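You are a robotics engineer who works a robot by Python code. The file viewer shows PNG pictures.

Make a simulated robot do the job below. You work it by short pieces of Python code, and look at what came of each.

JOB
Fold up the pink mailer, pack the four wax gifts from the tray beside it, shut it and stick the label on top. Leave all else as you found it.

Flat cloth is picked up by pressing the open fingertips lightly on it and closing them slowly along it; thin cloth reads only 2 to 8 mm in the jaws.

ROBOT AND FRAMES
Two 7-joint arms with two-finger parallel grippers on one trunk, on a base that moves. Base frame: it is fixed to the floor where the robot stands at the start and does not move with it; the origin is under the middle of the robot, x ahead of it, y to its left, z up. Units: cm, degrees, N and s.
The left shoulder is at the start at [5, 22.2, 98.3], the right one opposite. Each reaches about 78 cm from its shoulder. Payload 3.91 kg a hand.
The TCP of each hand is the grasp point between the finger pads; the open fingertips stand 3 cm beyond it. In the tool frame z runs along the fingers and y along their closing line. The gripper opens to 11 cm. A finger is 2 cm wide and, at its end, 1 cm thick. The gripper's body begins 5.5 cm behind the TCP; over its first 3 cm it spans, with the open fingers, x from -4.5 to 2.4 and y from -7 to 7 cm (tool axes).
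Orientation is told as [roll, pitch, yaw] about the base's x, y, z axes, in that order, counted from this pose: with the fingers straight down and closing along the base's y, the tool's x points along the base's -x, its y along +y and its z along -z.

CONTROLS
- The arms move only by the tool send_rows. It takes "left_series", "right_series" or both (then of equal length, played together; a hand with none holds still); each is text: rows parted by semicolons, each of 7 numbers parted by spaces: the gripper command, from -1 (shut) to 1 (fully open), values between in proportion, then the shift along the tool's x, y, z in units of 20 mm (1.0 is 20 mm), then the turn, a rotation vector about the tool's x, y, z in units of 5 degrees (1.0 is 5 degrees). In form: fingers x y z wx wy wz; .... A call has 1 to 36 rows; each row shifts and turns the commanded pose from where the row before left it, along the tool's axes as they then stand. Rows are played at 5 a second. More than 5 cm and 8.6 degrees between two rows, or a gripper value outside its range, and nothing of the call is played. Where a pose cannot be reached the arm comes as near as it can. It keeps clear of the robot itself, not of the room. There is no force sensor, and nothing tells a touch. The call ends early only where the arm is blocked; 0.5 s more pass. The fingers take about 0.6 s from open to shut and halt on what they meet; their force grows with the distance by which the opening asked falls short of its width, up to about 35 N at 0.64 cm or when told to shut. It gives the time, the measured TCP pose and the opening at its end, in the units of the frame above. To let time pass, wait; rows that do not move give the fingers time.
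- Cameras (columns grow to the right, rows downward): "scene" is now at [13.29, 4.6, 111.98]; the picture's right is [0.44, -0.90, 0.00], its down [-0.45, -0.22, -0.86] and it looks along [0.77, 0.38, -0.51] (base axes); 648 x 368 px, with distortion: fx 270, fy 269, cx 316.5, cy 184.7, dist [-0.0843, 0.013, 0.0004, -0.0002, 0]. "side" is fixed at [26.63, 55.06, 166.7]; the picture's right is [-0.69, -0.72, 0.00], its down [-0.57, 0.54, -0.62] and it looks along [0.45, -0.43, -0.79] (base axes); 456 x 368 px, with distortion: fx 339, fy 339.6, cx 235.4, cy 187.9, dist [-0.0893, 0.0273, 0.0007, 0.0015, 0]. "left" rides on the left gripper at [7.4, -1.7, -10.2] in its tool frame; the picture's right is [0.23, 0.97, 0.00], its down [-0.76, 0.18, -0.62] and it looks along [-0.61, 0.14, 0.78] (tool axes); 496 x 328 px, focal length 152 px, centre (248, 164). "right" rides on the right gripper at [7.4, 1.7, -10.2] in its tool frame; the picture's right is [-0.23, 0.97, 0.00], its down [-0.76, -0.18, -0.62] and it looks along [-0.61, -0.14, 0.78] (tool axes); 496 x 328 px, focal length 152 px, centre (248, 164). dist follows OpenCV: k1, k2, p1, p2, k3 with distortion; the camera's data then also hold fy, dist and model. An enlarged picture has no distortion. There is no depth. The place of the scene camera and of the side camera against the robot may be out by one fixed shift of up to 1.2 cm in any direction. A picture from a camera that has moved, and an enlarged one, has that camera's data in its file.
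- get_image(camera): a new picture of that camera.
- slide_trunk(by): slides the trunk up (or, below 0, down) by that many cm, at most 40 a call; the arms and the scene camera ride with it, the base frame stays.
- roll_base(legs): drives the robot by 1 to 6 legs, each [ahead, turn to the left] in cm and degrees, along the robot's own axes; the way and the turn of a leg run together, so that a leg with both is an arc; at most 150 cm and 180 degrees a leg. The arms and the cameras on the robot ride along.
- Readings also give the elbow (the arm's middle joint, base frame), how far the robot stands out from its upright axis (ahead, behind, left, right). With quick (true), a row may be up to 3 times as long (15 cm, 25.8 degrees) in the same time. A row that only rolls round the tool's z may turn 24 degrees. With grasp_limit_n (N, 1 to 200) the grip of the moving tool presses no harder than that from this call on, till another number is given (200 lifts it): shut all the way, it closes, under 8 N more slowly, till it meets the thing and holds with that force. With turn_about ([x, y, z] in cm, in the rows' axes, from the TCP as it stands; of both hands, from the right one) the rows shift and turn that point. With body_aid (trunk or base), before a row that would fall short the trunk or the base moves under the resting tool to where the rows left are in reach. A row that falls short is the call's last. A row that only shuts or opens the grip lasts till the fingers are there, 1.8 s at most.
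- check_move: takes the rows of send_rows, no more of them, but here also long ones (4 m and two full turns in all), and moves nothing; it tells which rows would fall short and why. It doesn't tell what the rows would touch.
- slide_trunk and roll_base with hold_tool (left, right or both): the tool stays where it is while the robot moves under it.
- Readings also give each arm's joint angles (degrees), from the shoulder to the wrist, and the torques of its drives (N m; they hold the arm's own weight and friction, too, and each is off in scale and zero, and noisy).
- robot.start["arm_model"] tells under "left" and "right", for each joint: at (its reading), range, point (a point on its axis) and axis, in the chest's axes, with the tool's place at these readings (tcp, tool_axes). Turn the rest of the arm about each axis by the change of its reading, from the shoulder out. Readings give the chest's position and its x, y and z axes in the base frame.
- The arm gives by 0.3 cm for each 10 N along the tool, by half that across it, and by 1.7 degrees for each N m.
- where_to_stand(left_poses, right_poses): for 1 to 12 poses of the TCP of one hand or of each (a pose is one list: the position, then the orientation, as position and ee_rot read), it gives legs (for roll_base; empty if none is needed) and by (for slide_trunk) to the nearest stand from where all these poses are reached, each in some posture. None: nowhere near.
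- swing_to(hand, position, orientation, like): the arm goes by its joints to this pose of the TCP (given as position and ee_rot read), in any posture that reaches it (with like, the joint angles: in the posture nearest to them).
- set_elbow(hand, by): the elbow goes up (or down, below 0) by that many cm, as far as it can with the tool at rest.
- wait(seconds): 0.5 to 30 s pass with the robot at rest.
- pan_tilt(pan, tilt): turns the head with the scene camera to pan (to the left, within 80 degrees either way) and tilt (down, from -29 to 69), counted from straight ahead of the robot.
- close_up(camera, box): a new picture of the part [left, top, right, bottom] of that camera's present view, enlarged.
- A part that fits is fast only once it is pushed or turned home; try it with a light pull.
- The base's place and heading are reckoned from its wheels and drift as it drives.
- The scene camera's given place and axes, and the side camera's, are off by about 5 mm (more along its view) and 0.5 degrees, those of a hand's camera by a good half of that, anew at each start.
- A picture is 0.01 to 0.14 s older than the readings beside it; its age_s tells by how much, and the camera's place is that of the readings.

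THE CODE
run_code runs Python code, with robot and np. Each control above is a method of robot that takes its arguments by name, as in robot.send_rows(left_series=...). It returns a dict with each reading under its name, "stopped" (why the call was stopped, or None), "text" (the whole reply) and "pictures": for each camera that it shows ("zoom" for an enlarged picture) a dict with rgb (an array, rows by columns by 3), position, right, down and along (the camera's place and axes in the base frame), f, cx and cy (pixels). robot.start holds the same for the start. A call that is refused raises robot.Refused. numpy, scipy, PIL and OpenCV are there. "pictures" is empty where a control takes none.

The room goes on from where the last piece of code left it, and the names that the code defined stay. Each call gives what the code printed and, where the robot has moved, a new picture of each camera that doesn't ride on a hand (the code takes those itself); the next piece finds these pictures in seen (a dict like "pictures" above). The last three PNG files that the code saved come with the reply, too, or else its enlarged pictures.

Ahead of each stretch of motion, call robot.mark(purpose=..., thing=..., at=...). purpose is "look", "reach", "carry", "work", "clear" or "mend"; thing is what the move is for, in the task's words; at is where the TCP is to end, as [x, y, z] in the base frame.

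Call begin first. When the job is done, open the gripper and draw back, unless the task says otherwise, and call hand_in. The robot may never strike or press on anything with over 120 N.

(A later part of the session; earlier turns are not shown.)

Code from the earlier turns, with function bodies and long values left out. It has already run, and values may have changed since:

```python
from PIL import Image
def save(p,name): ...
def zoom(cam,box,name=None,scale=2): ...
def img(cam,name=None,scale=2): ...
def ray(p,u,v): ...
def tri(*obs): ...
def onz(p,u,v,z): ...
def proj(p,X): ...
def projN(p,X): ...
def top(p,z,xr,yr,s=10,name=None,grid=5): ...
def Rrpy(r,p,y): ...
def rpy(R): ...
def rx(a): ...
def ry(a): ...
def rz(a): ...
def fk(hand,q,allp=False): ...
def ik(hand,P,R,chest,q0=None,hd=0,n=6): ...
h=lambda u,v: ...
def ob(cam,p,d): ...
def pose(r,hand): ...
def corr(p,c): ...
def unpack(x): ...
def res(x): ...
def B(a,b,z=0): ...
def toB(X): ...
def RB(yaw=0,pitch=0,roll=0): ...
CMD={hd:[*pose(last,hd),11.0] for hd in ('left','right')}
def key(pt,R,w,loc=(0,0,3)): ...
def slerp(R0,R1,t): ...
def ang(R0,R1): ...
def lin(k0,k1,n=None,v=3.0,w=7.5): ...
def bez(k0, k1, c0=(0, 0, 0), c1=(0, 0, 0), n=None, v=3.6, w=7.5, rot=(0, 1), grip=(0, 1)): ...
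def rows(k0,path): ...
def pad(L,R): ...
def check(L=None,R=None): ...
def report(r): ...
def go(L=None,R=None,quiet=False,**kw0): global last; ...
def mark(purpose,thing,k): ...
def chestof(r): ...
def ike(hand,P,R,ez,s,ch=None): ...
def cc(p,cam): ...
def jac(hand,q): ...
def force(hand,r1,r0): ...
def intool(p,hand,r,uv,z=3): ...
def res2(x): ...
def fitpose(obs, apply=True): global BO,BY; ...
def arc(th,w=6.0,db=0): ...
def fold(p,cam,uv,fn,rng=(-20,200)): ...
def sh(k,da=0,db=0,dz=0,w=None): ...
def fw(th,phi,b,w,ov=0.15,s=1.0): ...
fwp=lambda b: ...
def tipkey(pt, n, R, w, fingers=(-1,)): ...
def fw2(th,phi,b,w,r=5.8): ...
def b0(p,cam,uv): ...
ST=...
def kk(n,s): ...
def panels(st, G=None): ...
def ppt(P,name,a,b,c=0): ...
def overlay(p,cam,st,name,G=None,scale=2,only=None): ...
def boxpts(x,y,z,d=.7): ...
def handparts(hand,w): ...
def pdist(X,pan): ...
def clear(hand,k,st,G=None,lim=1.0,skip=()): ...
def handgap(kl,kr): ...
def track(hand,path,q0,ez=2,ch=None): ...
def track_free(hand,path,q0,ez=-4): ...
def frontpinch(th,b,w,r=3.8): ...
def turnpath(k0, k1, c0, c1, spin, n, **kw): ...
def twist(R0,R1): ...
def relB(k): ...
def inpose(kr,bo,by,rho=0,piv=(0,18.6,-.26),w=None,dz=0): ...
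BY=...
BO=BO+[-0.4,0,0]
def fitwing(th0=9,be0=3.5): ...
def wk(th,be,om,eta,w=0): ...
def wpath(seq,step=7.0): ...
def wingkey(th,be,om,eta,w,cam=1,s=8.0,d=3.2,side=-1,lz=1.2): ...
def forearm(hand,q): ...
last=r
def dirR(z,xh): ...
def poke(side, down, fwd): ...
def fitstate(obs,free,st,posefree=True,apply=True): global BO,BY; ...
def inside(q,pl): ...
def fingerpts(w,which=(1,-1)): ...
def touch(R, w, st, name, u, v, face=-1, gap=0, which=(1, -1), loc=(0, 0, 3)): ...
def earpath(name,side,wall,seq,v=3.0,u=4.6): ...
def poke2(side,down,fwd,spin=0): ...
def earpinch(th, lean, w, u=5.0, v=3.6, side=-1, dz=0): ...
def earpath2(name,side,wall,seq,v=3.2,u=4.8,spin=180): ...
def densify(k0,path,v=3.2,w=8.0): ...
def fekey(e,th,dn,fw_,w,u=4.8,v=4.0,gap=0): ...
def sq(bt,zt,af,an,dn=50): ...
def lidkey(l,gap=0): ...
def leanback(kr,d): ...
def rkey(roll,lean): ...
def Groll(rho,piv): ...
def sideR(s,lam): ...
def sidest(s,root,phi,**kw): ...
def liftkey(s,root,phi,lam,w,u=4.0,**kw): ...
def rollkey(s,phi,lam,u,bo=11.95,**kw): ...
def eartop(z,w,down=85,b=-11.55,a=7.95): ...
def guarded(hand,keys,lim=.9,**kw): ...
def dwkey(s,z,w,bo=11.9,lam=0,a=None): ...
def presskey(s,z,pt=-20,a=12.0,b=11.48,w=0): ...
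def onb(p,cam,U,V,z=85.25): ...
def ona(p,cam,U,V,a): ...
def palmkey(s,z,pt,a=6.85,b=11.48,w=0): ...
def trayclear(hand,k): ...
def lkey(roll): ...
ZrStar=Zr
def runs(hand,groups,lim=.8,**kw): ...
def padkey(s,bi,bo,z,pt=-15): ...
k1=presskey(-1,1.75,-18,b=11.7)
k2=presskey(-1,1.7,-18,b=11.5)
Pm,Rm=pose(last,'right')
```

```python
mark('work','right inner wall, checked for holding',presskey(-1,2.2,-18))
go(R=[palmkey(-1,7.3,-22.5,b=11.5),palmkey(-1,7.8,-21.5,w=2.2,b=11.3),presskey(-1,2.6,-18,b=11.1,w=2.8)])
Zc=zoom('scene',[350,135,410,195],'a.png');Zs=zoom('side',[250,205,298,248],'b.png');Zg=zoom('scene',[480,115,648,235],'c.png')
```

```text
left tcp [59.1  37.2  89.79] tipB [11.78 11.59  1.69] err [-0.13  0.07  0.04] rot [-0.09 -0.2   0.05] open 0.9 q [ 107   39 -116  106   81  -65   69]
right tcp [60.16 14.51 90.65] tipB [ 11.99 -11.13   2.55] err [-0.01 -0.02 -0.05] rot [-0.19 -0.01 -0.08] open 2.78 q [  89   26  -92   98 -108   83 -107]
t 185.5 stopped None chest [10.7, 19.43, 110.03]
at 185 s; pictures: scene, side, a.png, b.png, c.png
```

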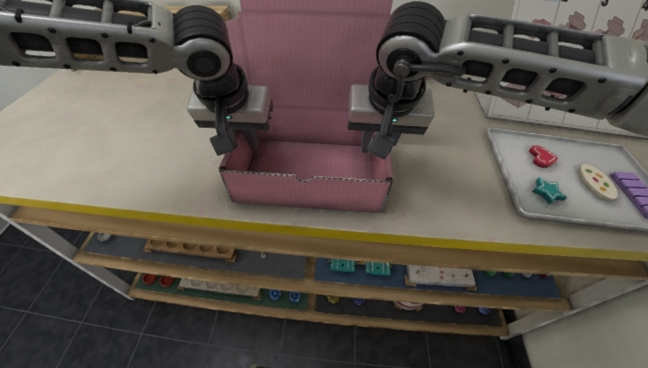

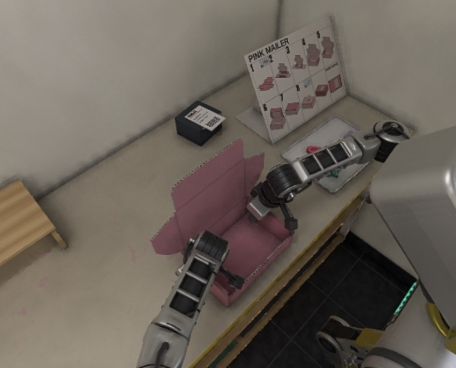

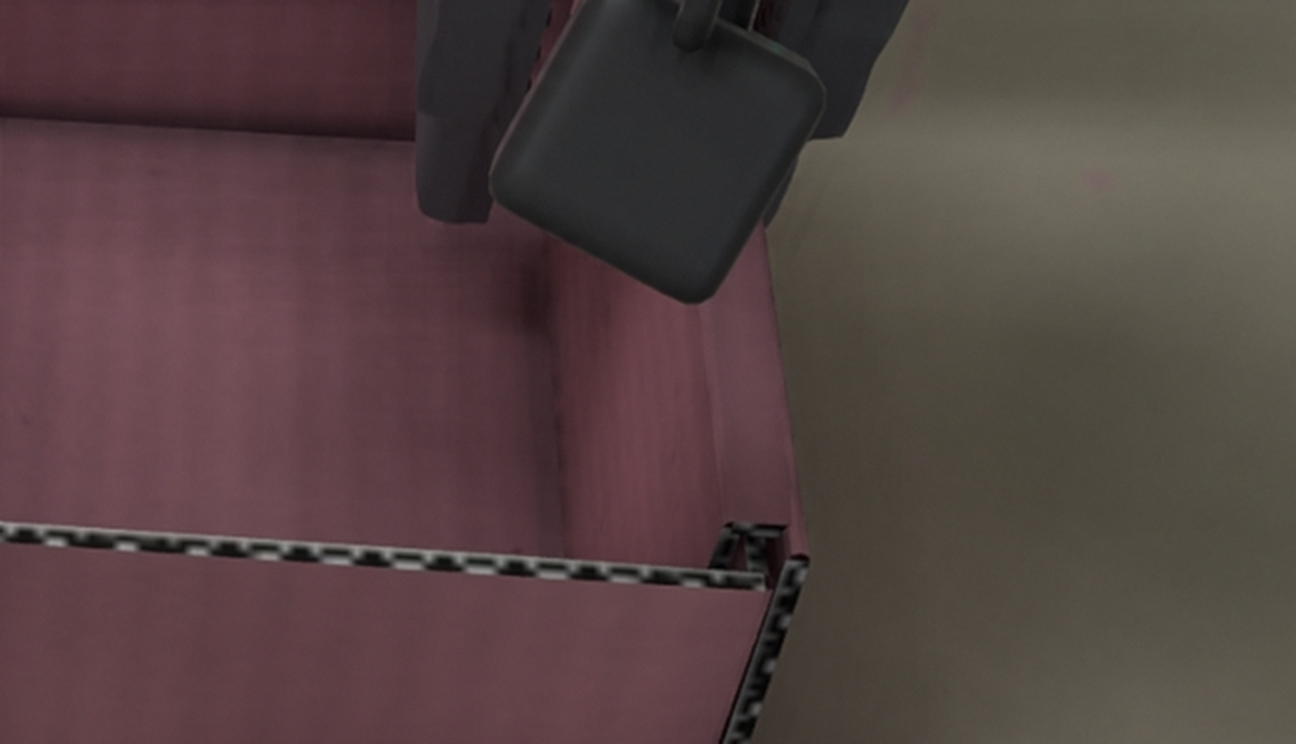

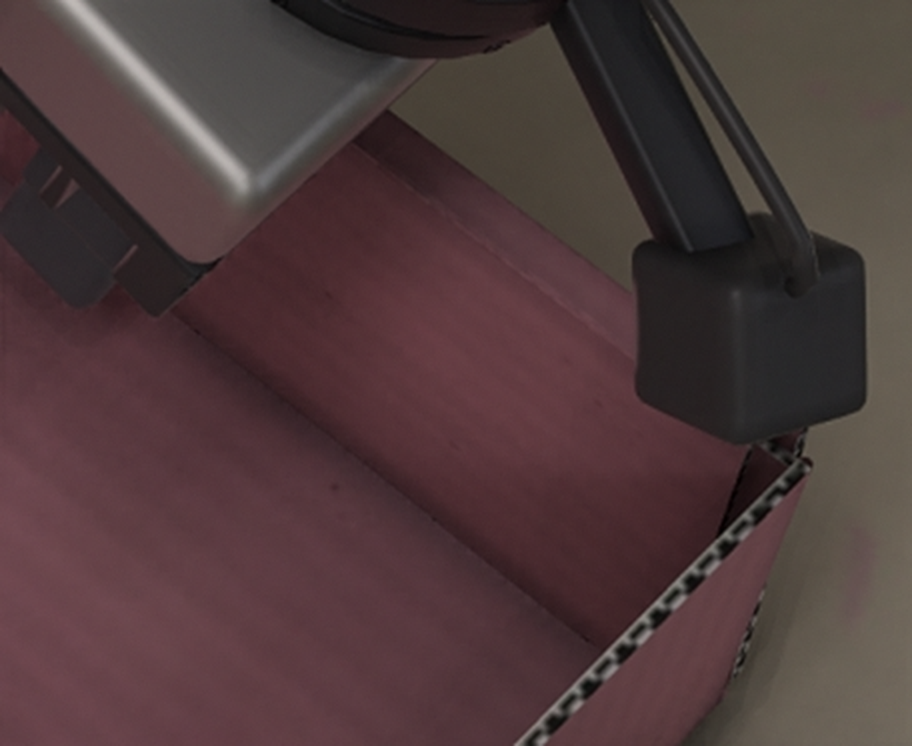

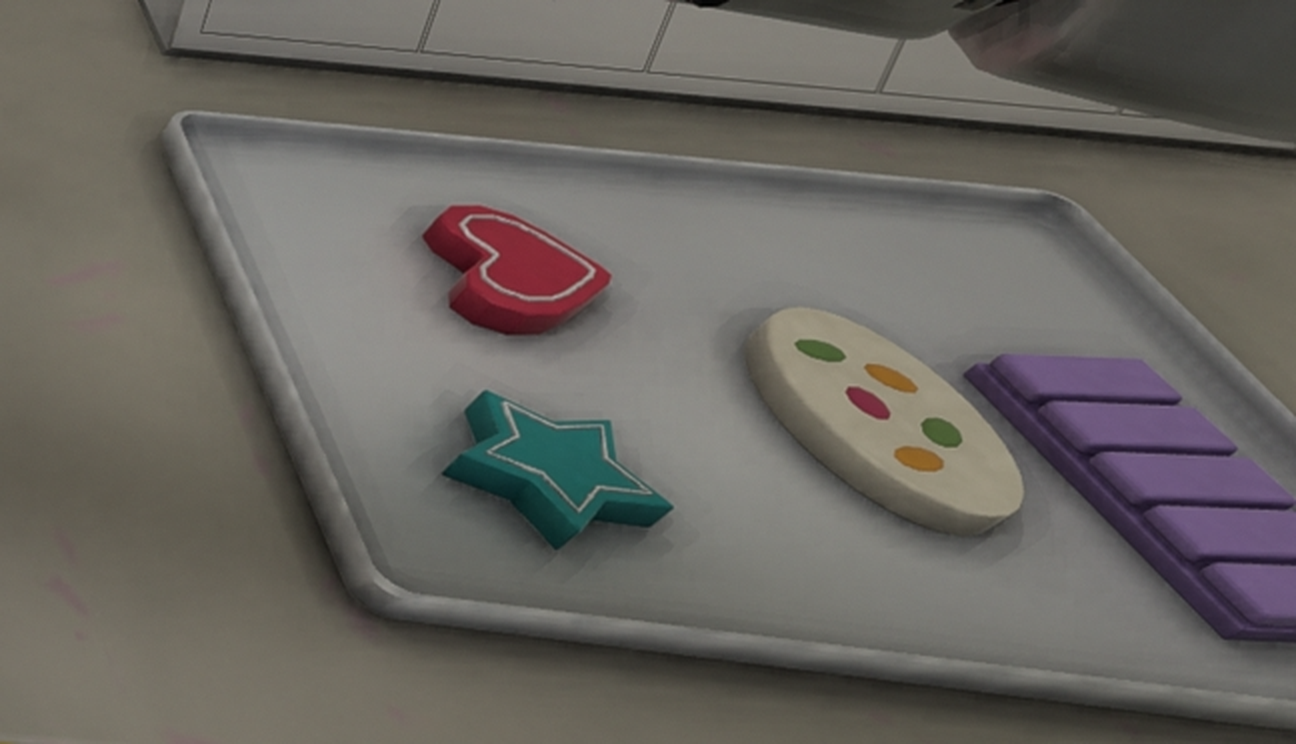

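```python
ST.update(root_1=90,sa_1=90,sb_1=90,be_1=90,fe_1=90)
A_=[(506,403),(604,427),(650,491),(579,510),(487,455)];B_=[(50,281),(192,295),(215,363),(114,411)]
for uv in A_: print('scene',onz(cc(Zg,'scene'),*h(*uv),86.6))
for uv in B_: print('right',onz(cc(ZrStar,'right'),*h(*uv),86.6))
for n in ['Zs1','Zs2','Zs3','Zs4','Zs0','Zsm']:
    p=globals()[n];print(n,p['rgb'].shape,round(p['f']),np.round(p['position'],1),proj(p,np.array([60,-27,86.])))
```

```text
scene [ 58.43 -14.93  86.6 ]
scene [ 57.77 -17.4   86.6 ]
scene [ 55.35 -17.52  86.6 ]
scene [ 54.36 -15.17  86.6 ]
scene [ 56.19 -13.47  86.6 ]
right [ 54.52 -15.31  86.6 ]
right [ 56.51 -13.73  86.6 ]
right [ 58.76 -15.08  86.6 ]
right [ 58.03 -17.6   86.6 ]
Zs1 (373, 456, 3) 1250 [ 26.6  55.1 166.7] [ 877.45 -319.27]
Zs2 (373, 456, 3) 1398 [ 26.6  55.1 166.7] [585.25 -31.46]
Zs3 (373, 456, 3) 1213 [ 26.6  55.1 166.7] [882.61  33.33]
Zs4 (373, 456, 3) 1911 [ 26.6  55.1 166.7] [1029.6   328.66]
Zs0 (373, 456, 3) 1137 [ 26.6  55.1 166.7] [492.62 -75.97]
Zsm (373, 456, 3) 1037 [ 26.6  55.1 166.7] [749.21  24.15]
at 185 s; pictures: none, as the robot has not moved
```

```python
for a,b in (((579,510),(50,281)),((487,455),(192,295)),((506,403),(215,363)),((604,427),(114,411))):
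    print(tri((cc(Zg,'scene'),*h(*a)),(cc(ZrStar,'right'),*h(*b))))
Zg2=zoom('scene',[500,130,648,230])
top(cc(Zg,'scene'),86.6,(50,72),(-42,-10),s=36,name='a.png',grid=2)
Zs=zoom('side',[285,115,385,195],'b.png')
```

```text
(array([ 54.55, -15.36,  86.41]), [0.02, 0.02])
(array([ 56.58, -13.8 ,  86.26]), [0.06, 0.06])
(array([ 58.78, -15.17,  86.37]), [0.1, 0.1])
(array([ 58.15, -17.76,  86.27]), [0.05, 0.05])
at 185 s; pictures: a.png, b.png
```

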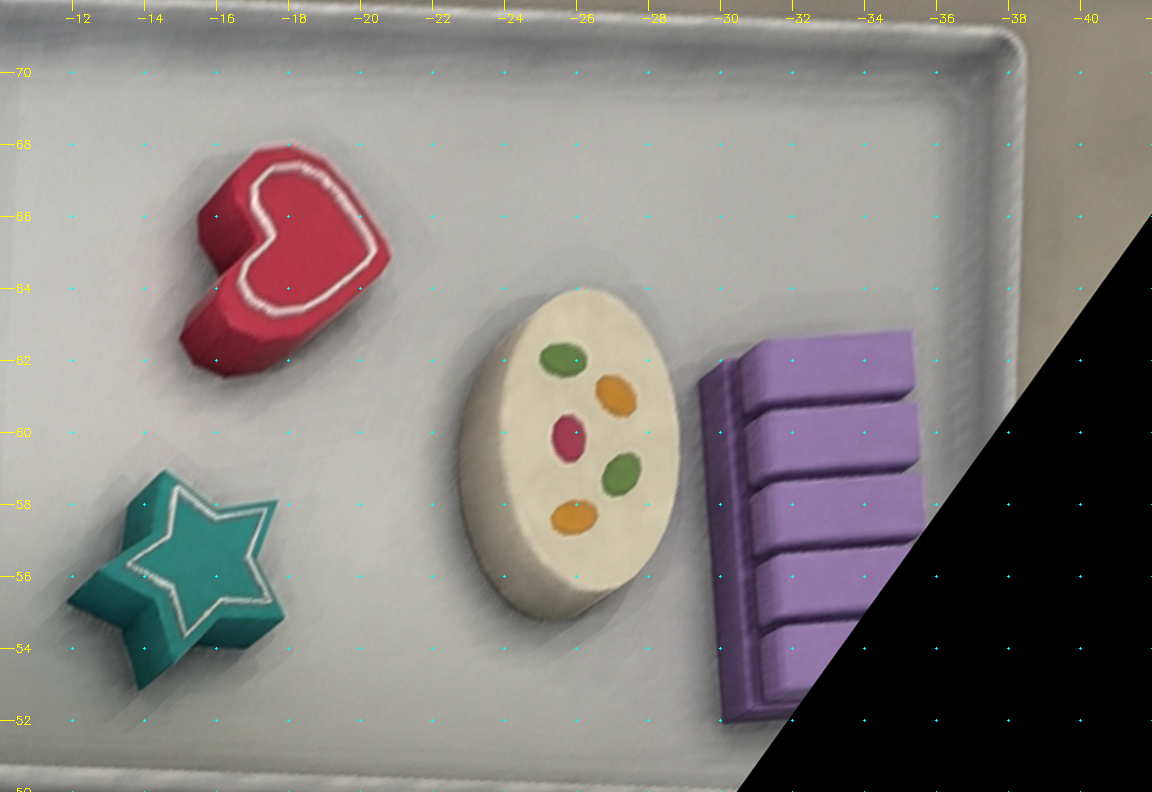

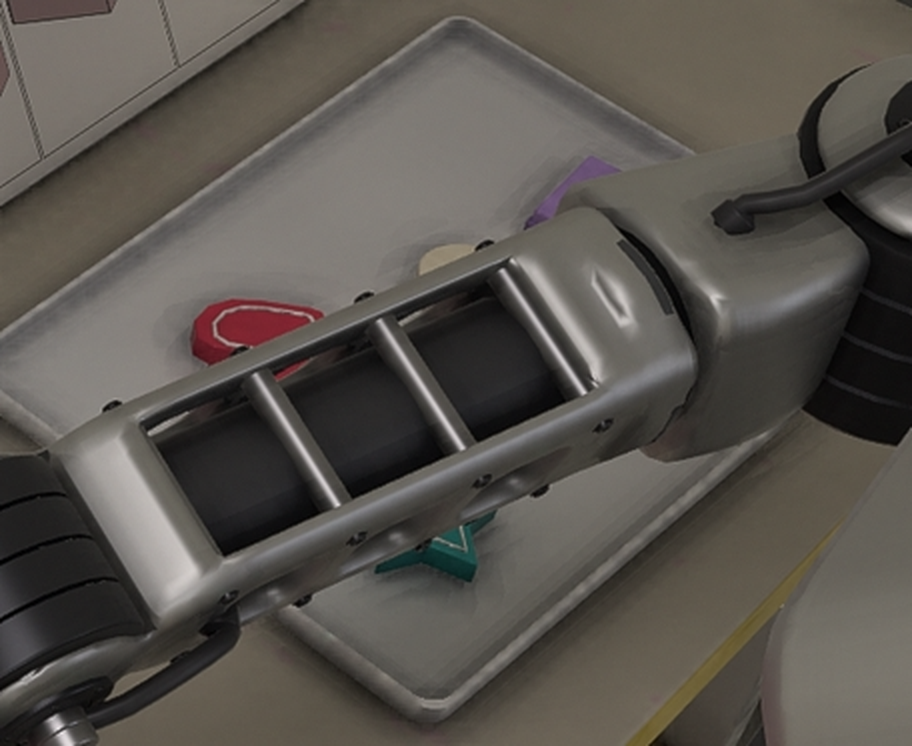

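```python
def gk(p,yaw,w,pt=-8): return key(p,rz(yaw)@ry(pt)@Rrpy(0,0,0),w)
def wk2(side,st,w,eta=55,u=5.3,v=7.5,back=0):
    o_,eu,ev,n,_=panels(st)[kk('wing',side)];c,s=np.cos(np.radians(eta)),np.sin(np.radians(eta))
    z=-(eu*c+ev*s);x=-side*(-eu*s+ev*c);return key(B(*(o_+u*eu+v*ev-back*z)),dirR(z,x),w)
BO1,BY1=BO.copy(),BY;BO2,BY2=np.array([53.2,20.7,85.25]),2.0
kLn=relB(CMD['left']);kLn[0][2]+=.2
kH=gk([65.55,-18.97,90.5],-10.5,6.8)
k0=CMD['right'];k0u=[k0[0]+[0,0,6.8],k0[1],3.4]
pR=lin(k0,k0u,n=2)+bez(k0u,kH,[0,-2,7],[0,3,9],v=4.2)
slide=[inpose(kLn,BO1,BY1)]*3+[inpose(kLn,BO1+(BO2-BO1)*t,BY1+(BY2-BY1)*t) for t in (.12,.37,.63,.88,1)]
for i,k in enumerate(pR):
    t=([0]*3+[.12,.37,.63,.88]+[1]*30)[i];BO=BO1+(BO2-BO1)*t
    print(i,toB(k[0]+k[1]@[0,0,3]).round(1),clear('right',k,ST,lim=1.2))
BO,BY=BO2.copy(),BY2
stW=dict(ST,back=84,front=84)
kLw=wk2(1,stW,5,back=7.5);k1=[slide[-1][0],slide[-1][1],2.8];k2=[k1[0]+[0,0,7.4],k1[1],3.2]
pL=[k1]+lin(k1,k2,n=2)+bez(k2,kLw,[-1,7,6],[-4,9,4],v=4.2,w=8.3,rot=(.05,.95))
for k in pL: print('L',toB(k[0]+k[1]@[0,0,3]).round(1),clear('left',k,stW,lim=1.2))
BO,BY=BO1.copy(),BY1
check(L=slide+pL,R=pR)
```

```text
0 [ 12.  -11.1   6. ] ['f-/be_1 1.0', 'f-/root_1 0.8', 'f-/sa_1 0.9']
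1 [ 12.  -11.1   9.4] []
2 [ 12.  -12.2  11. ] []
3 [ 11.7 -13.9  12.3] []
4 [ 10.9 -15.7  13.1] []
5 [ 10.2 -18.   13.5] []
6 [  9.5 -20.5  13.5] []
7 [  9.4 -23.9  13.2] []
8 [  9.8 -27.7  12.6] []
9 [ 10.2 -31.3  11.6] []
10 [ 10.5 -34.6  10.3] []
11 [ 10.8 -37.3   8.8] []
12 [ 10.9 -39.2   7. ] []
13 [ 10.9 -40.1   5.2] []
L [11.9 11.5  1.8] ['f+/root1 1.0', 'f+/sa1 1.2', 'f-/sa1 1.0', 'f-/sb1 0.9']
L [11.9 11.5  5.5] ['f+/root1 1.1', 'f-/sa1 1.1', 'f-/sb1 1.0']
L [11.9 11.5  9.2] []
L [11.8 12.4 10.1] []
L [11.8 13.4 11.1] []
L [11.9 14.7 12.4] []
L [12.  16.3 13.9] []
L [12.2 17.9 15.4] []
L [12.6 19.6 17. ] []
L [13.1 21.2 18.7] []
L [13.8 22.7 20.2] []
L [14.9 23.6 21.7] []
L [16.4 22.8 22. ] []
L [17.  21.3 21.6] []
L [17.4 20.3 21.2] []
check: every row is in reach
at 185 s; pictures: scene, side
```

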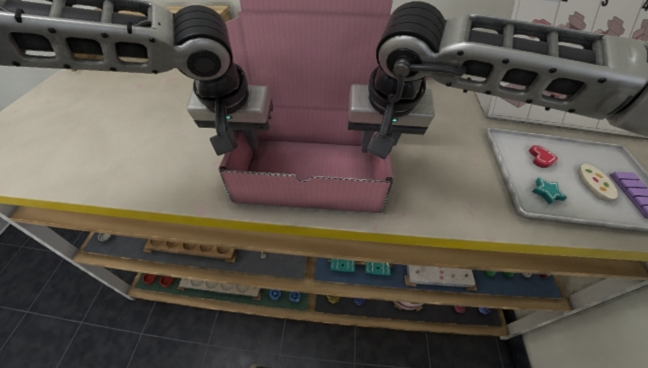

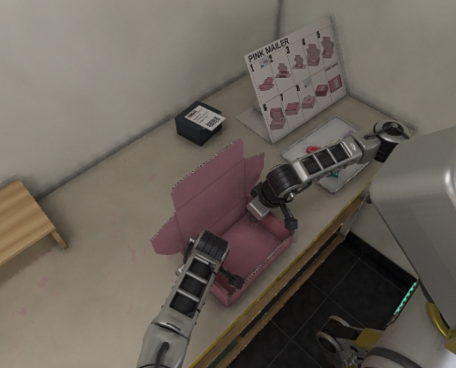

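```python
mark('carry','mailer, slid back from the table edge',slide[-1]);go(L=slide,R=pR[:8],quiet=True)
mark('reach','red heart',kH);go(L=[k1]+pL,R=pR[8:])
BO,BY=BO2.copy(),BY2;ST.update(back=84,front=84)
Zc=zoom('scene',[200,20,480,220]);Zr=img('right','c.png');Zs=zoom('side',[170,120,400,320])
overlay(Zc,'scene',ST,'a.png');overlay(Zs,'side',ST,'b.png')
im=Image.open('c.png');im.save('c.png')
```

```text
left tcp [ 69.86  43.24 108.92] tipB [21.64 15.53 21.21] err [-0.13 -0.05  0.02] rot [0.38 0.43 0.1 ] open 5.01 q [ 104   17  -86   13  121 -107  -80]
right tcp [ 65.38 -18.79  93.67] tipB [ 15.46 -44.68   5.45] err [0.24 0.09 0.2 ] rot [ 0.   0.  -0.1] open 6.77 q [  90   58  -86   75  -95   87 -150]
t 192.4 stopped None chest [10.8, 19.34, 110.35]
at 192 s; pictures: scene, side, a.png, b.png, c.png
```

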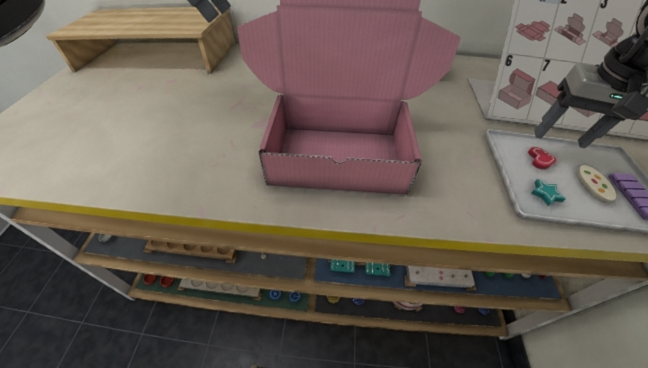

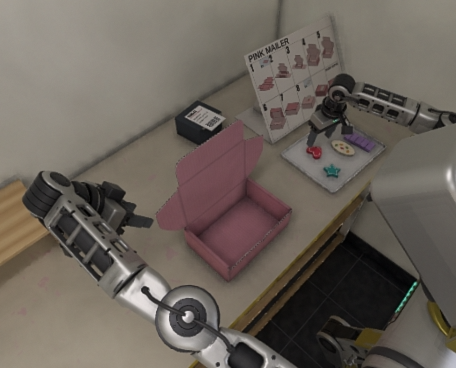

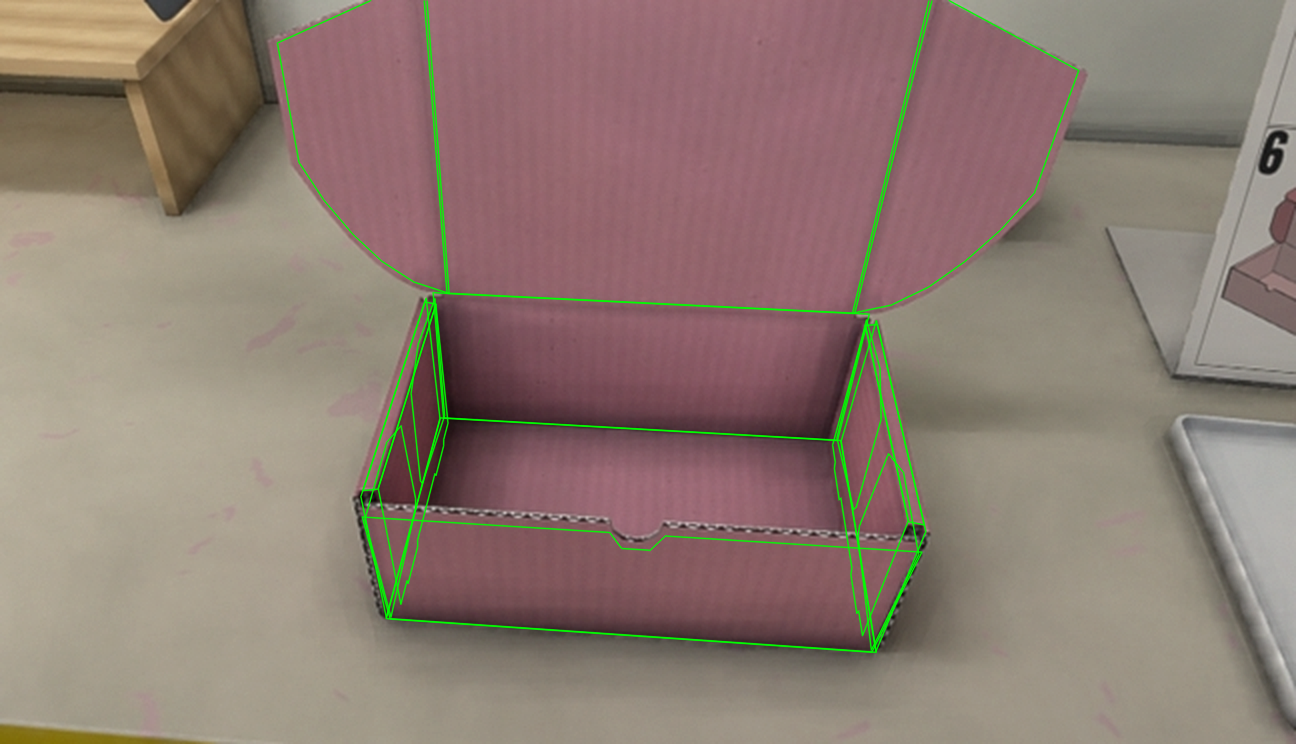

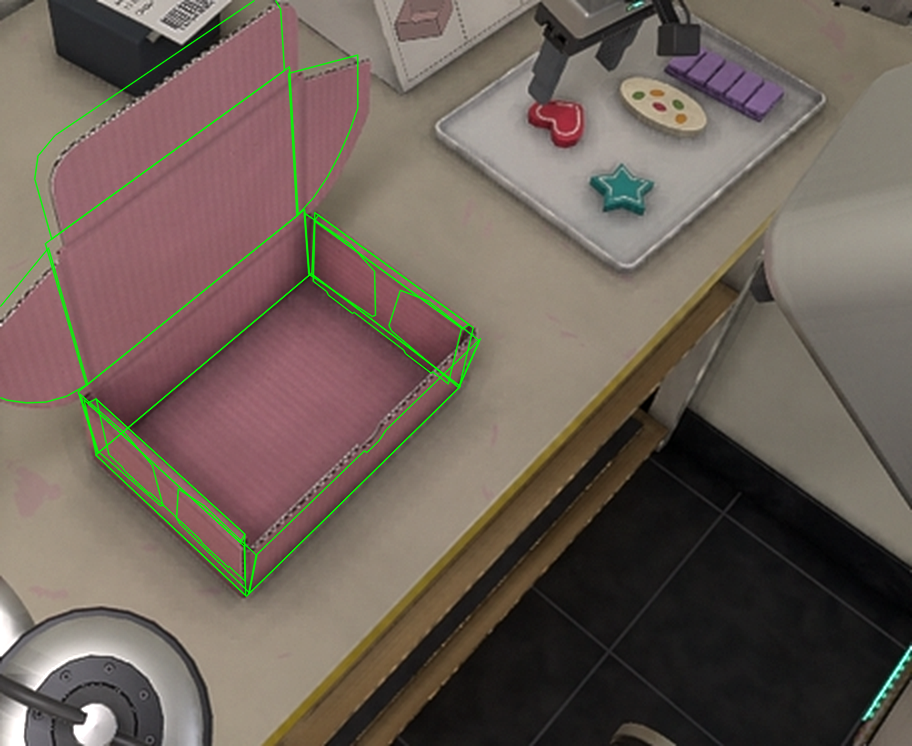

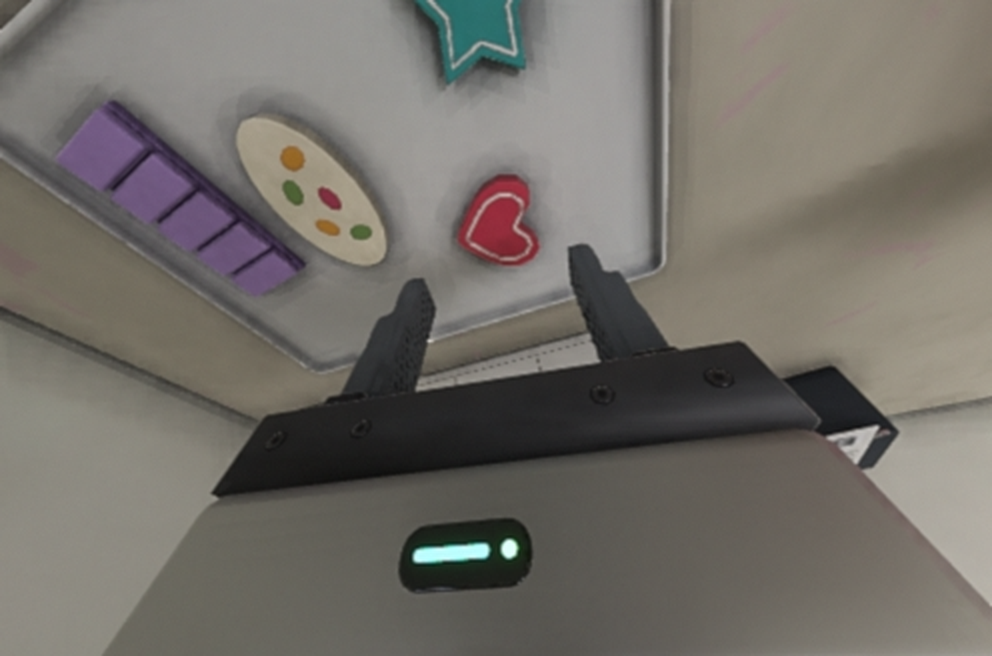

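```python
ST.update(back=87,front=87.8)
Zr2=zoom('right',[20,0,290,160])
top(cc(Zr2,'right'),86.35,(50,72),(-42,-10),s=36,name='a.png',grid=2)
Zs=zoom('side',[285,115,385,195]);top(cc(Zs,'side'),86.35,(50,72),(-42,-10),s=36,name='b.png',grid=2)
```

```text
at 192 s; pictures: a.png, b.png
```

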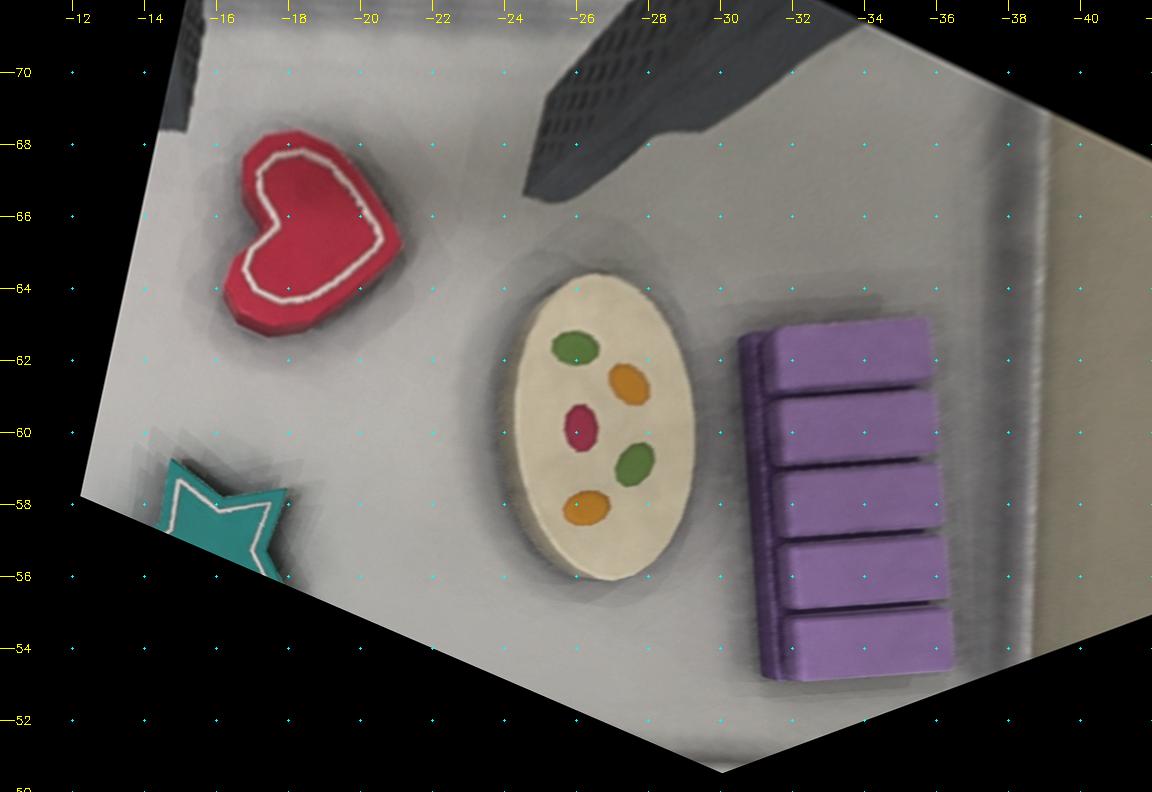

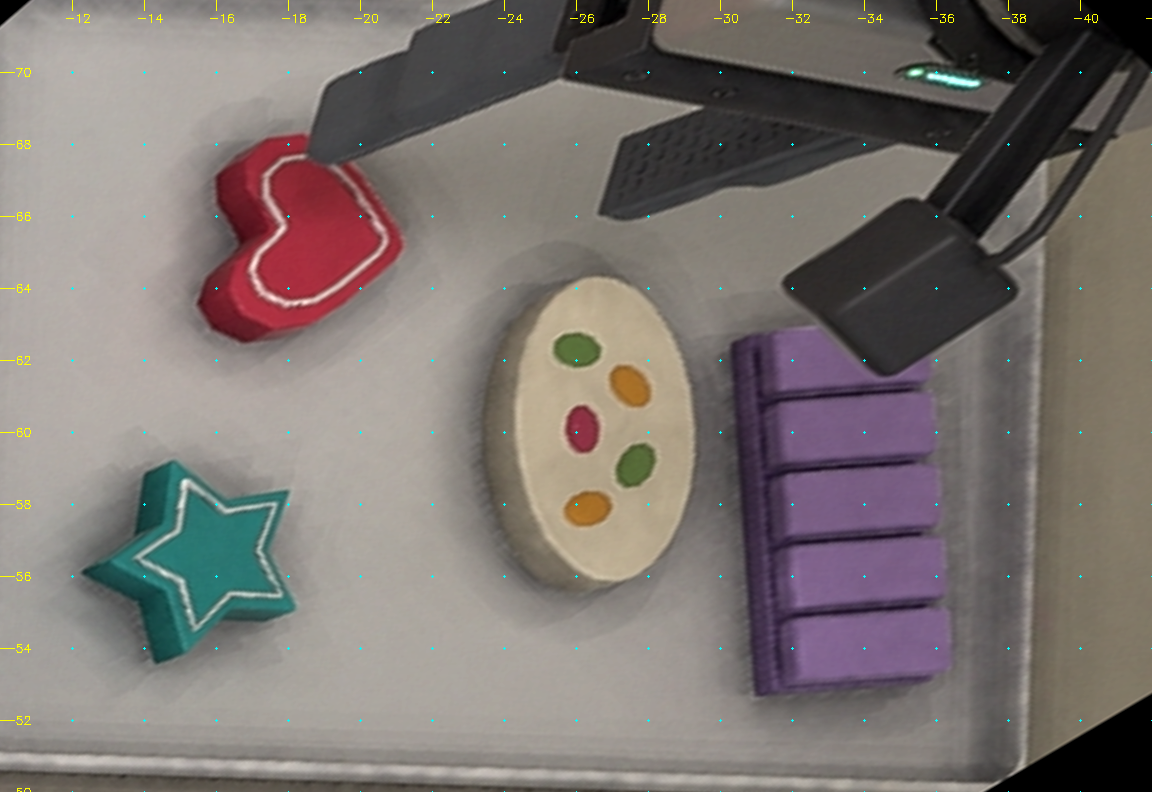

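```python
ZG=85.5
def descend(k0,k1,n=3): return [[k0[0]+(k1[0]-k0[0])*t,slerp(k0[1],k1[1],t),k0[2]+(k1[2]-k0[2])*t] for t in {2:(.7,1),3:(.5,.87,1),4:(.38,.72,.93,1)}[n]]
def shut(k): return [k[0],k[1],0.]
kg=gk([65.6,-18.9,ZG],-9.5,6.0)
mark('reach','red heart',kg);go(R=descend(CMD['right'],kg),quiet=True)
go(R=[shut(kg)],grasp_limit_n=9)
Zr=zoom('right',[150,60,350,200],'a.png')
```

```text
left tcp [ 69.87  43.25 108.92] tipB [17.27 20.25 21.21] err [-0.12 -0.04  0.02] rot [0.38 0.43 0.1 ] open 5.01 q [ 104   16  -86   13  121 -107  -80]
right tcp [ 65.37 -18.94  88.73] tipB [ 11.19 -40.14   0.51] err [ 0.18 -0.12  0.26] rot [-0.21 -0.07 -0.23] open 4.67 q [  84   58  -87   75  -96   80 -150]
t 195.2 stopped None chest [10.8, 19.34, 110.35]
at 195 s; pictures: scene, side, a.png
```

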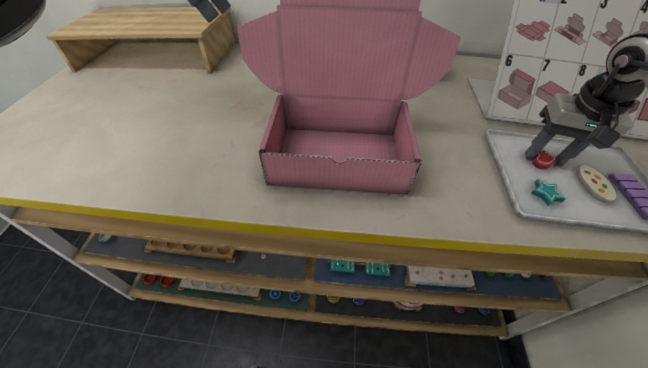

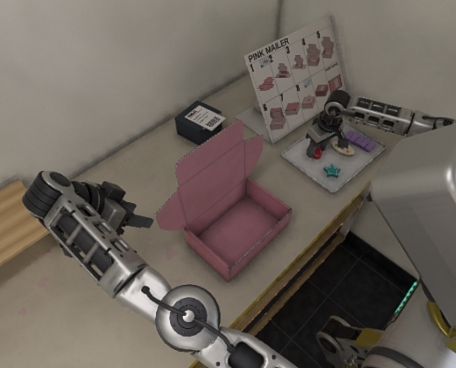

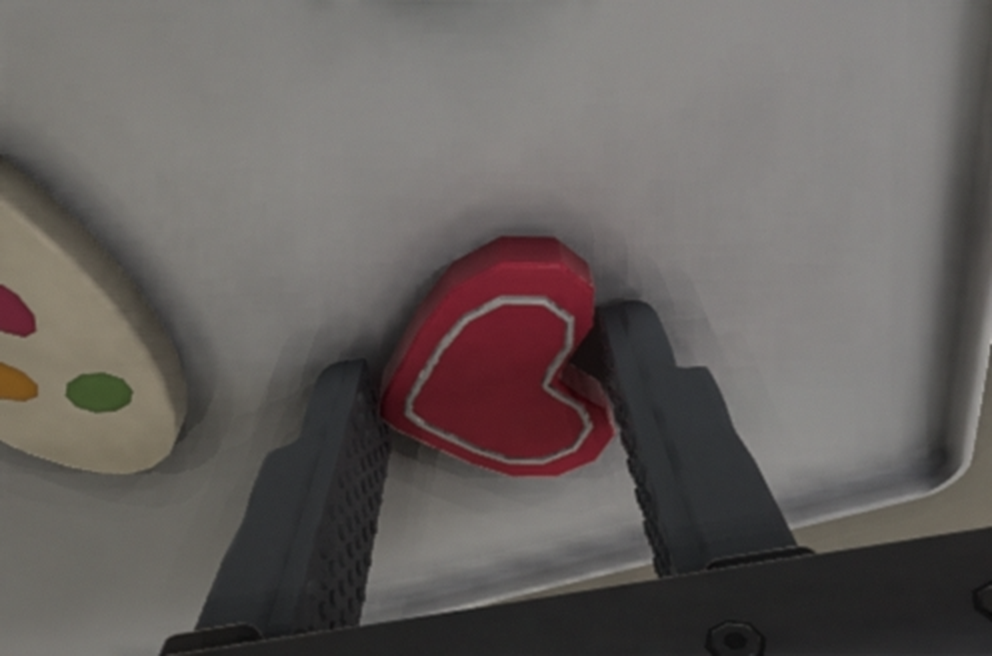

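```python
def carrypath(k0,kp,ztop=11.3):
    # up, over the wall and straight down the last part
    ku=[k0[0]+[0,0,1.5],k0[1],k0[2]];kh=[kp[0]+[0,0,8.0],kp[1],kp[2]]
    return [ku]+bez(ku,kh,[0,0,14],[0,-1,6.5],v=4.4,w=8.3,rot=(.12,.9))
def show(path,st=None,lim=1.3):
    for k in path:
        t=toB(k[0]+k[1]@[0,0,3]);print(t.round(1),clear('right',[k[0],k[1],max(k[2],wg)],st or ST,lim=lim))
wg=4.7
kp=gk(B(11.5,-5.6,.45),BY,0)
cp=carrypath(CMD['right'],kp);show(cp+[kp])
r=check(R=cp+descend(cp[-1],kp,4))
if 'short' not in r['text']:
    mark('carry','red heart',kp);go(R=cp,quiet=True);print('opening',last['right_opening'])
    if last['right_opening']>4: go(R=descend(cp[-1],kp,4))
Zr=zoom('right',[130,40,370,200],'a.png')
```

```text
[ 11.  -40.    1.8] []
[ 11.  -39.7   3.8] []
[ 11.  -38.5   6.4] []
[ 11.1 -36.1   8.8] []
[ 11.1 -32.8  10.6] []
[ 11.2 -28.9  11.9] []
[ 11.2 -24.7  12.6] []
[ 11.3 -20.4  12.9] []
[ 11.3 -16.3  12.8] []
[ 11.4 -12.5  12.4] []
[11.4 -9.2 11.5] []
[11.5 -6.7 10.2] []
[11.5 -5.6  8.5] []
[11.5 -5.6  0.5] ['f+/floor 0.3', 'f+/table 0.6', 'f-/floor 0.3', 'f-/table 0.6', 'body/root_1 0.8', 'body/sa_1 0.6', 'body/sb_1 0.8']
check: every row is in reach
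opening 4.66
left tcp [ 69.94  43.32 108.99] tipB [17.35 20.31 21.28] err [-0.04  0.02  0.09] rot [0.2  0.32 0.15] open 5.01 q [ 104   15  -86   10  121 -108  -82]
right tcp [64.57 15.61 88.58] tipB [11.61 -5.49  0.36] err [ 0.1   0.12 -0.09] rot [-0.1  -0.1  -0.01] open 4.66 q [  86   17  -90   75 -100   84 -122]
t 199.6 stopped None chest [10.8, 19.34, 110.32]
at 200 s; pictures: scene, side, a.png
```

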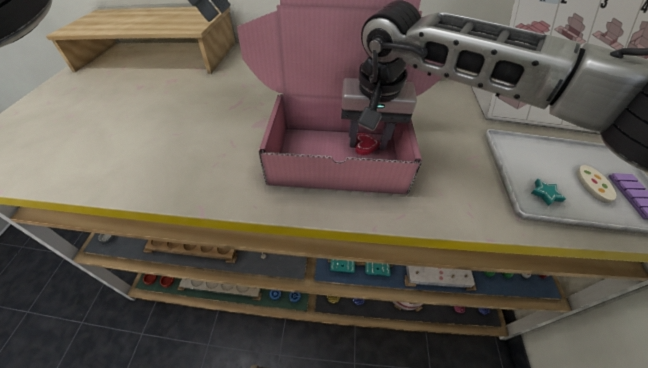

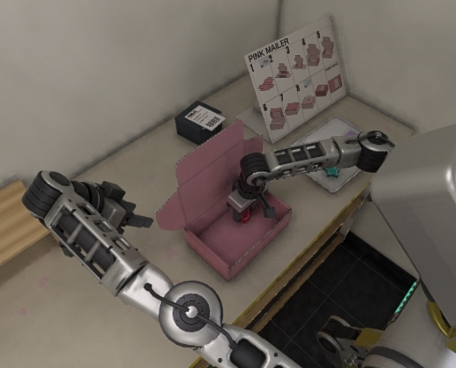

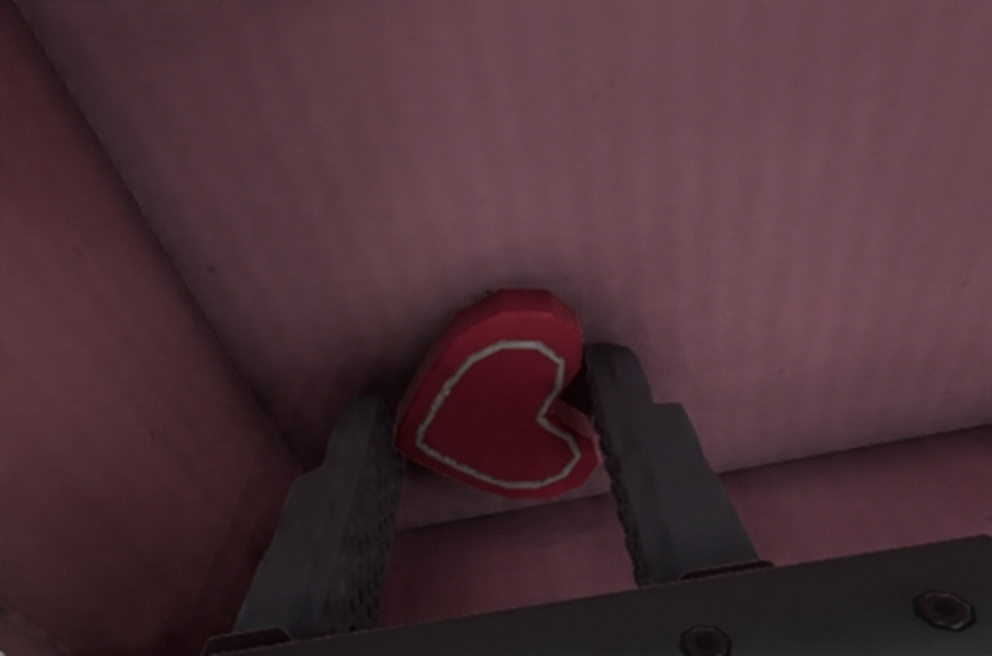

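```python
def leavepath(k0,wopen,kh,rot=(.1,.9)):
    ko=[k0[0],k0[1],wopen];ku=[k0[0]+[0,0,8.4],k0[1],wopen]
    return [ko],[[k0[0]+[0,0,z],k0[1],wopen] for z in (1.2,4.6)]+[ku]+bez(ku,kh,[0,-1,6],[0,1,11],v=4.4,w=8.3,rot=rot,grip=(.3,.8))
kg=gk([56.6,-15.45,ZG-.1],3,6.4,-8);kh=[kg[0]+[0,0,3.5],kg[1],6.6]
p0,p1=leavepath(CMD['right'],5.8,kh);wg=0
for k in p1:
    c=clear('right',k,ST,lim=1.2)
    if c: print(toB(k[0]+k[1]@[0,0,3]).round(1),c)
r=check(R=p0+p1+descend(kh,kg,2))
if 'short' not in r['text']:
    mark('clear','red heart',p1[2]);go(R=p0+p1[:3],quiet=True)
    mark('reach','teal star',kg);go(R=p1[3:]+descend(kh,kg,2))
Zr=zoom('right',[150,60,350,200],'a.png');Zs=zoom('side',[190,170,300,280],'b.png')
```

```text
[11.5 -5.6  1.7] ['f-/sa_1 1.0', 'f-/sb_1 0.9']
[11.5 -5.6  5. ] ['f-/sa_1 1.0', 'f-/sb_1 0.9']
check: every row is in reach
left tcp [ 69.93  43.31 109.  ] tipB [17.34 20.3  21.29] err [-0.05  0.01  0.1 ] rot [0.2  0.32 0.15] open 5.01 q [ 103   16  -83   11  118 -108  -81]
right tcp [ 56.06 -15.4   88.41] tipB [  2.01 -36.17   0.19] err [-0.12  0.08  0.04] rot [-0.1   0.09  0.29] open 6.36 q [  83   72  -87  104  -97   80 -149]
t 204.1 stopped None chest [10.78, 19.34, 110.4]
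at 204 s; pictures: scene, side, a.png, b.png
```

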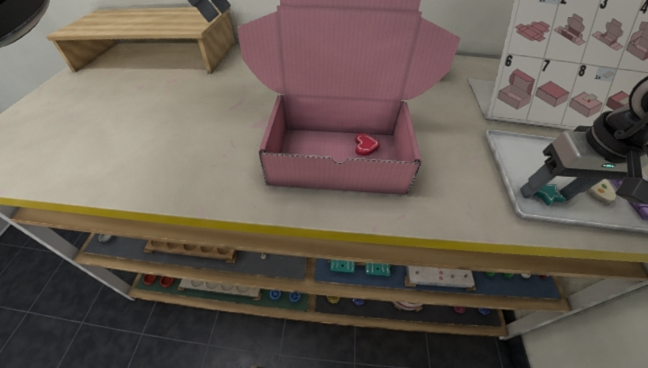

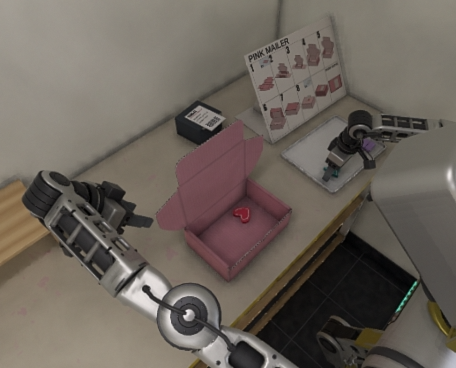

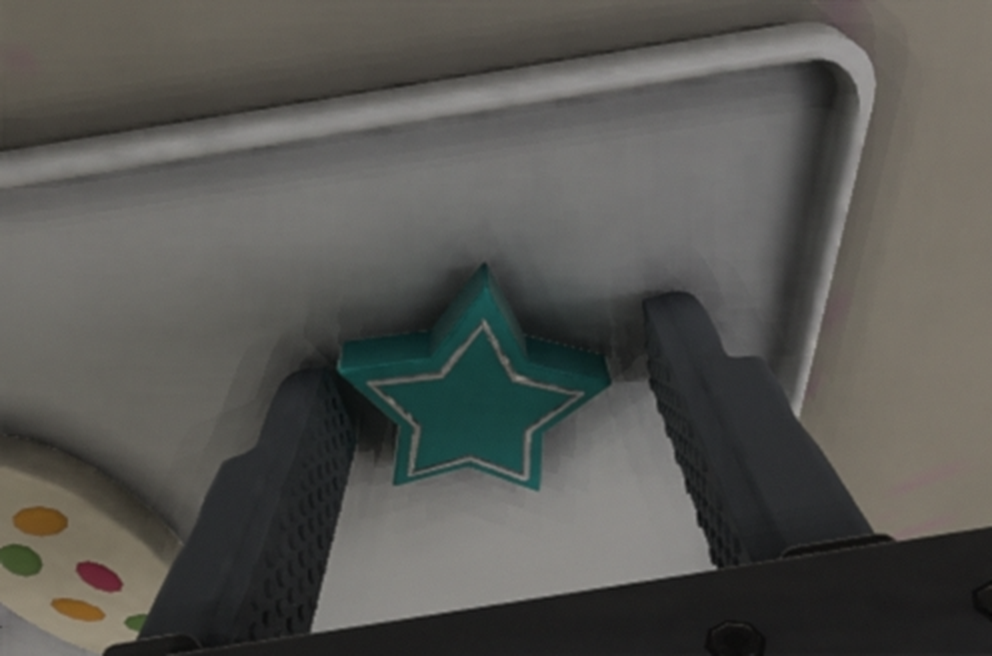

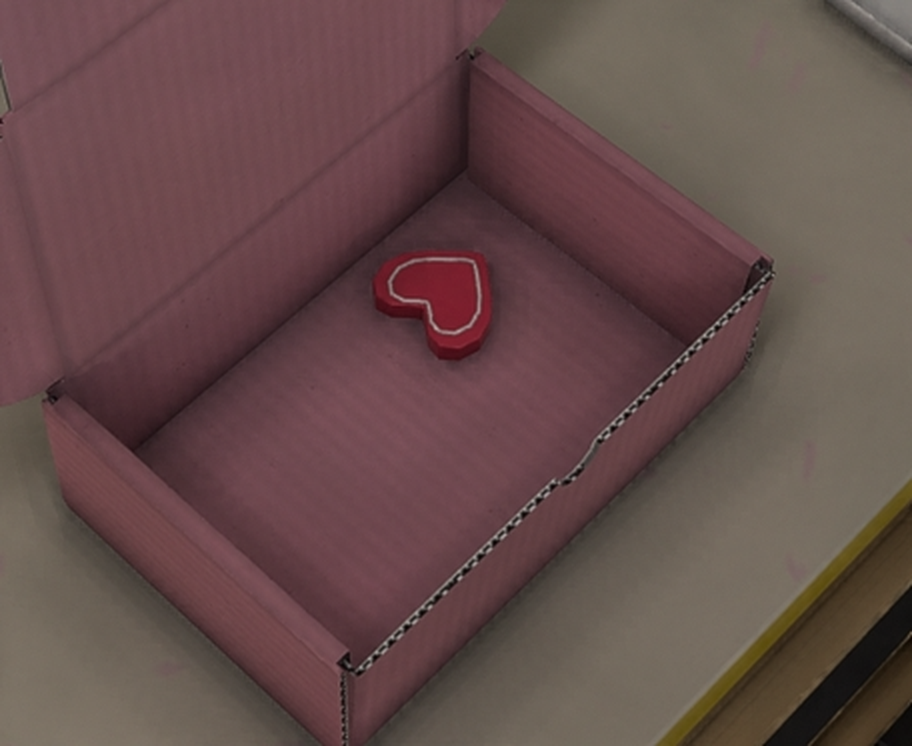

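```python
def pack(name,kp,wmin):
    global wg
    go(R=[shut(CMD['right'])],grasp_limit_n=9,quiet=True);wg=last['right_opening'];print('grip',wg)
    if wg<wmin: print('no grip');return False
    cp=carrypath(CMD['right'],kp)
    for k in cp+[kp]:
        c=[x for x in clear('right',[k[0],k[1],wg+1.1],ST,lim=1.0) if 'floor' not in x and 'table' not in x]
        if c: print(toB(k[0]+k[1]@[0,0,3]).round(1),c)
    r=check(R=cp+descend(cp[-1],kp,4))
    if 'short' in r['text']: return False
    mark('carry',name,kp);go(R=cp,quiet=True);print('opening',last['right_opening'])
    if last['right_opening']<wmin: print('lost');return False
    go(R=descend(cp[-1],kp,4));return True
kp=gk(B(5.6,-5.5,.33),BY,0)
pack('teal star',kp,3.8)
Zr=zoom('right',[130,40,370,200],'a.png')
```

```text
grip 4.89
[ 5.6 -5.5  0.3] ['f-/sb_1 0.9', 'body/root_1 0.6', 'body/sa_1 0.5', 'body/sb_1 0.6']
check: every row is in reach
opening 4.87
left tcp [ 69.94  43.32 108.99] tipB [17.35 20.31 21.28] err [-0.04  0.02  0.09] rot [0.2  0.32 0.15] open 5.01 q [ 104   15  -83   10  118 -108  -81]
right tcp [58.68 15.52 88.56] tipB [ 5.7  -5.37  0.34] err [0.11 0.13 0.01] rot [-0.01  0.2  -0.3 ] open 4.87 q [  86   23  -91   92 -101   85 -110]
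t 209.5 stopped None chest [10.8, 19.34, 110.34]
at 210 s; pictures: scene, side, a.png
```

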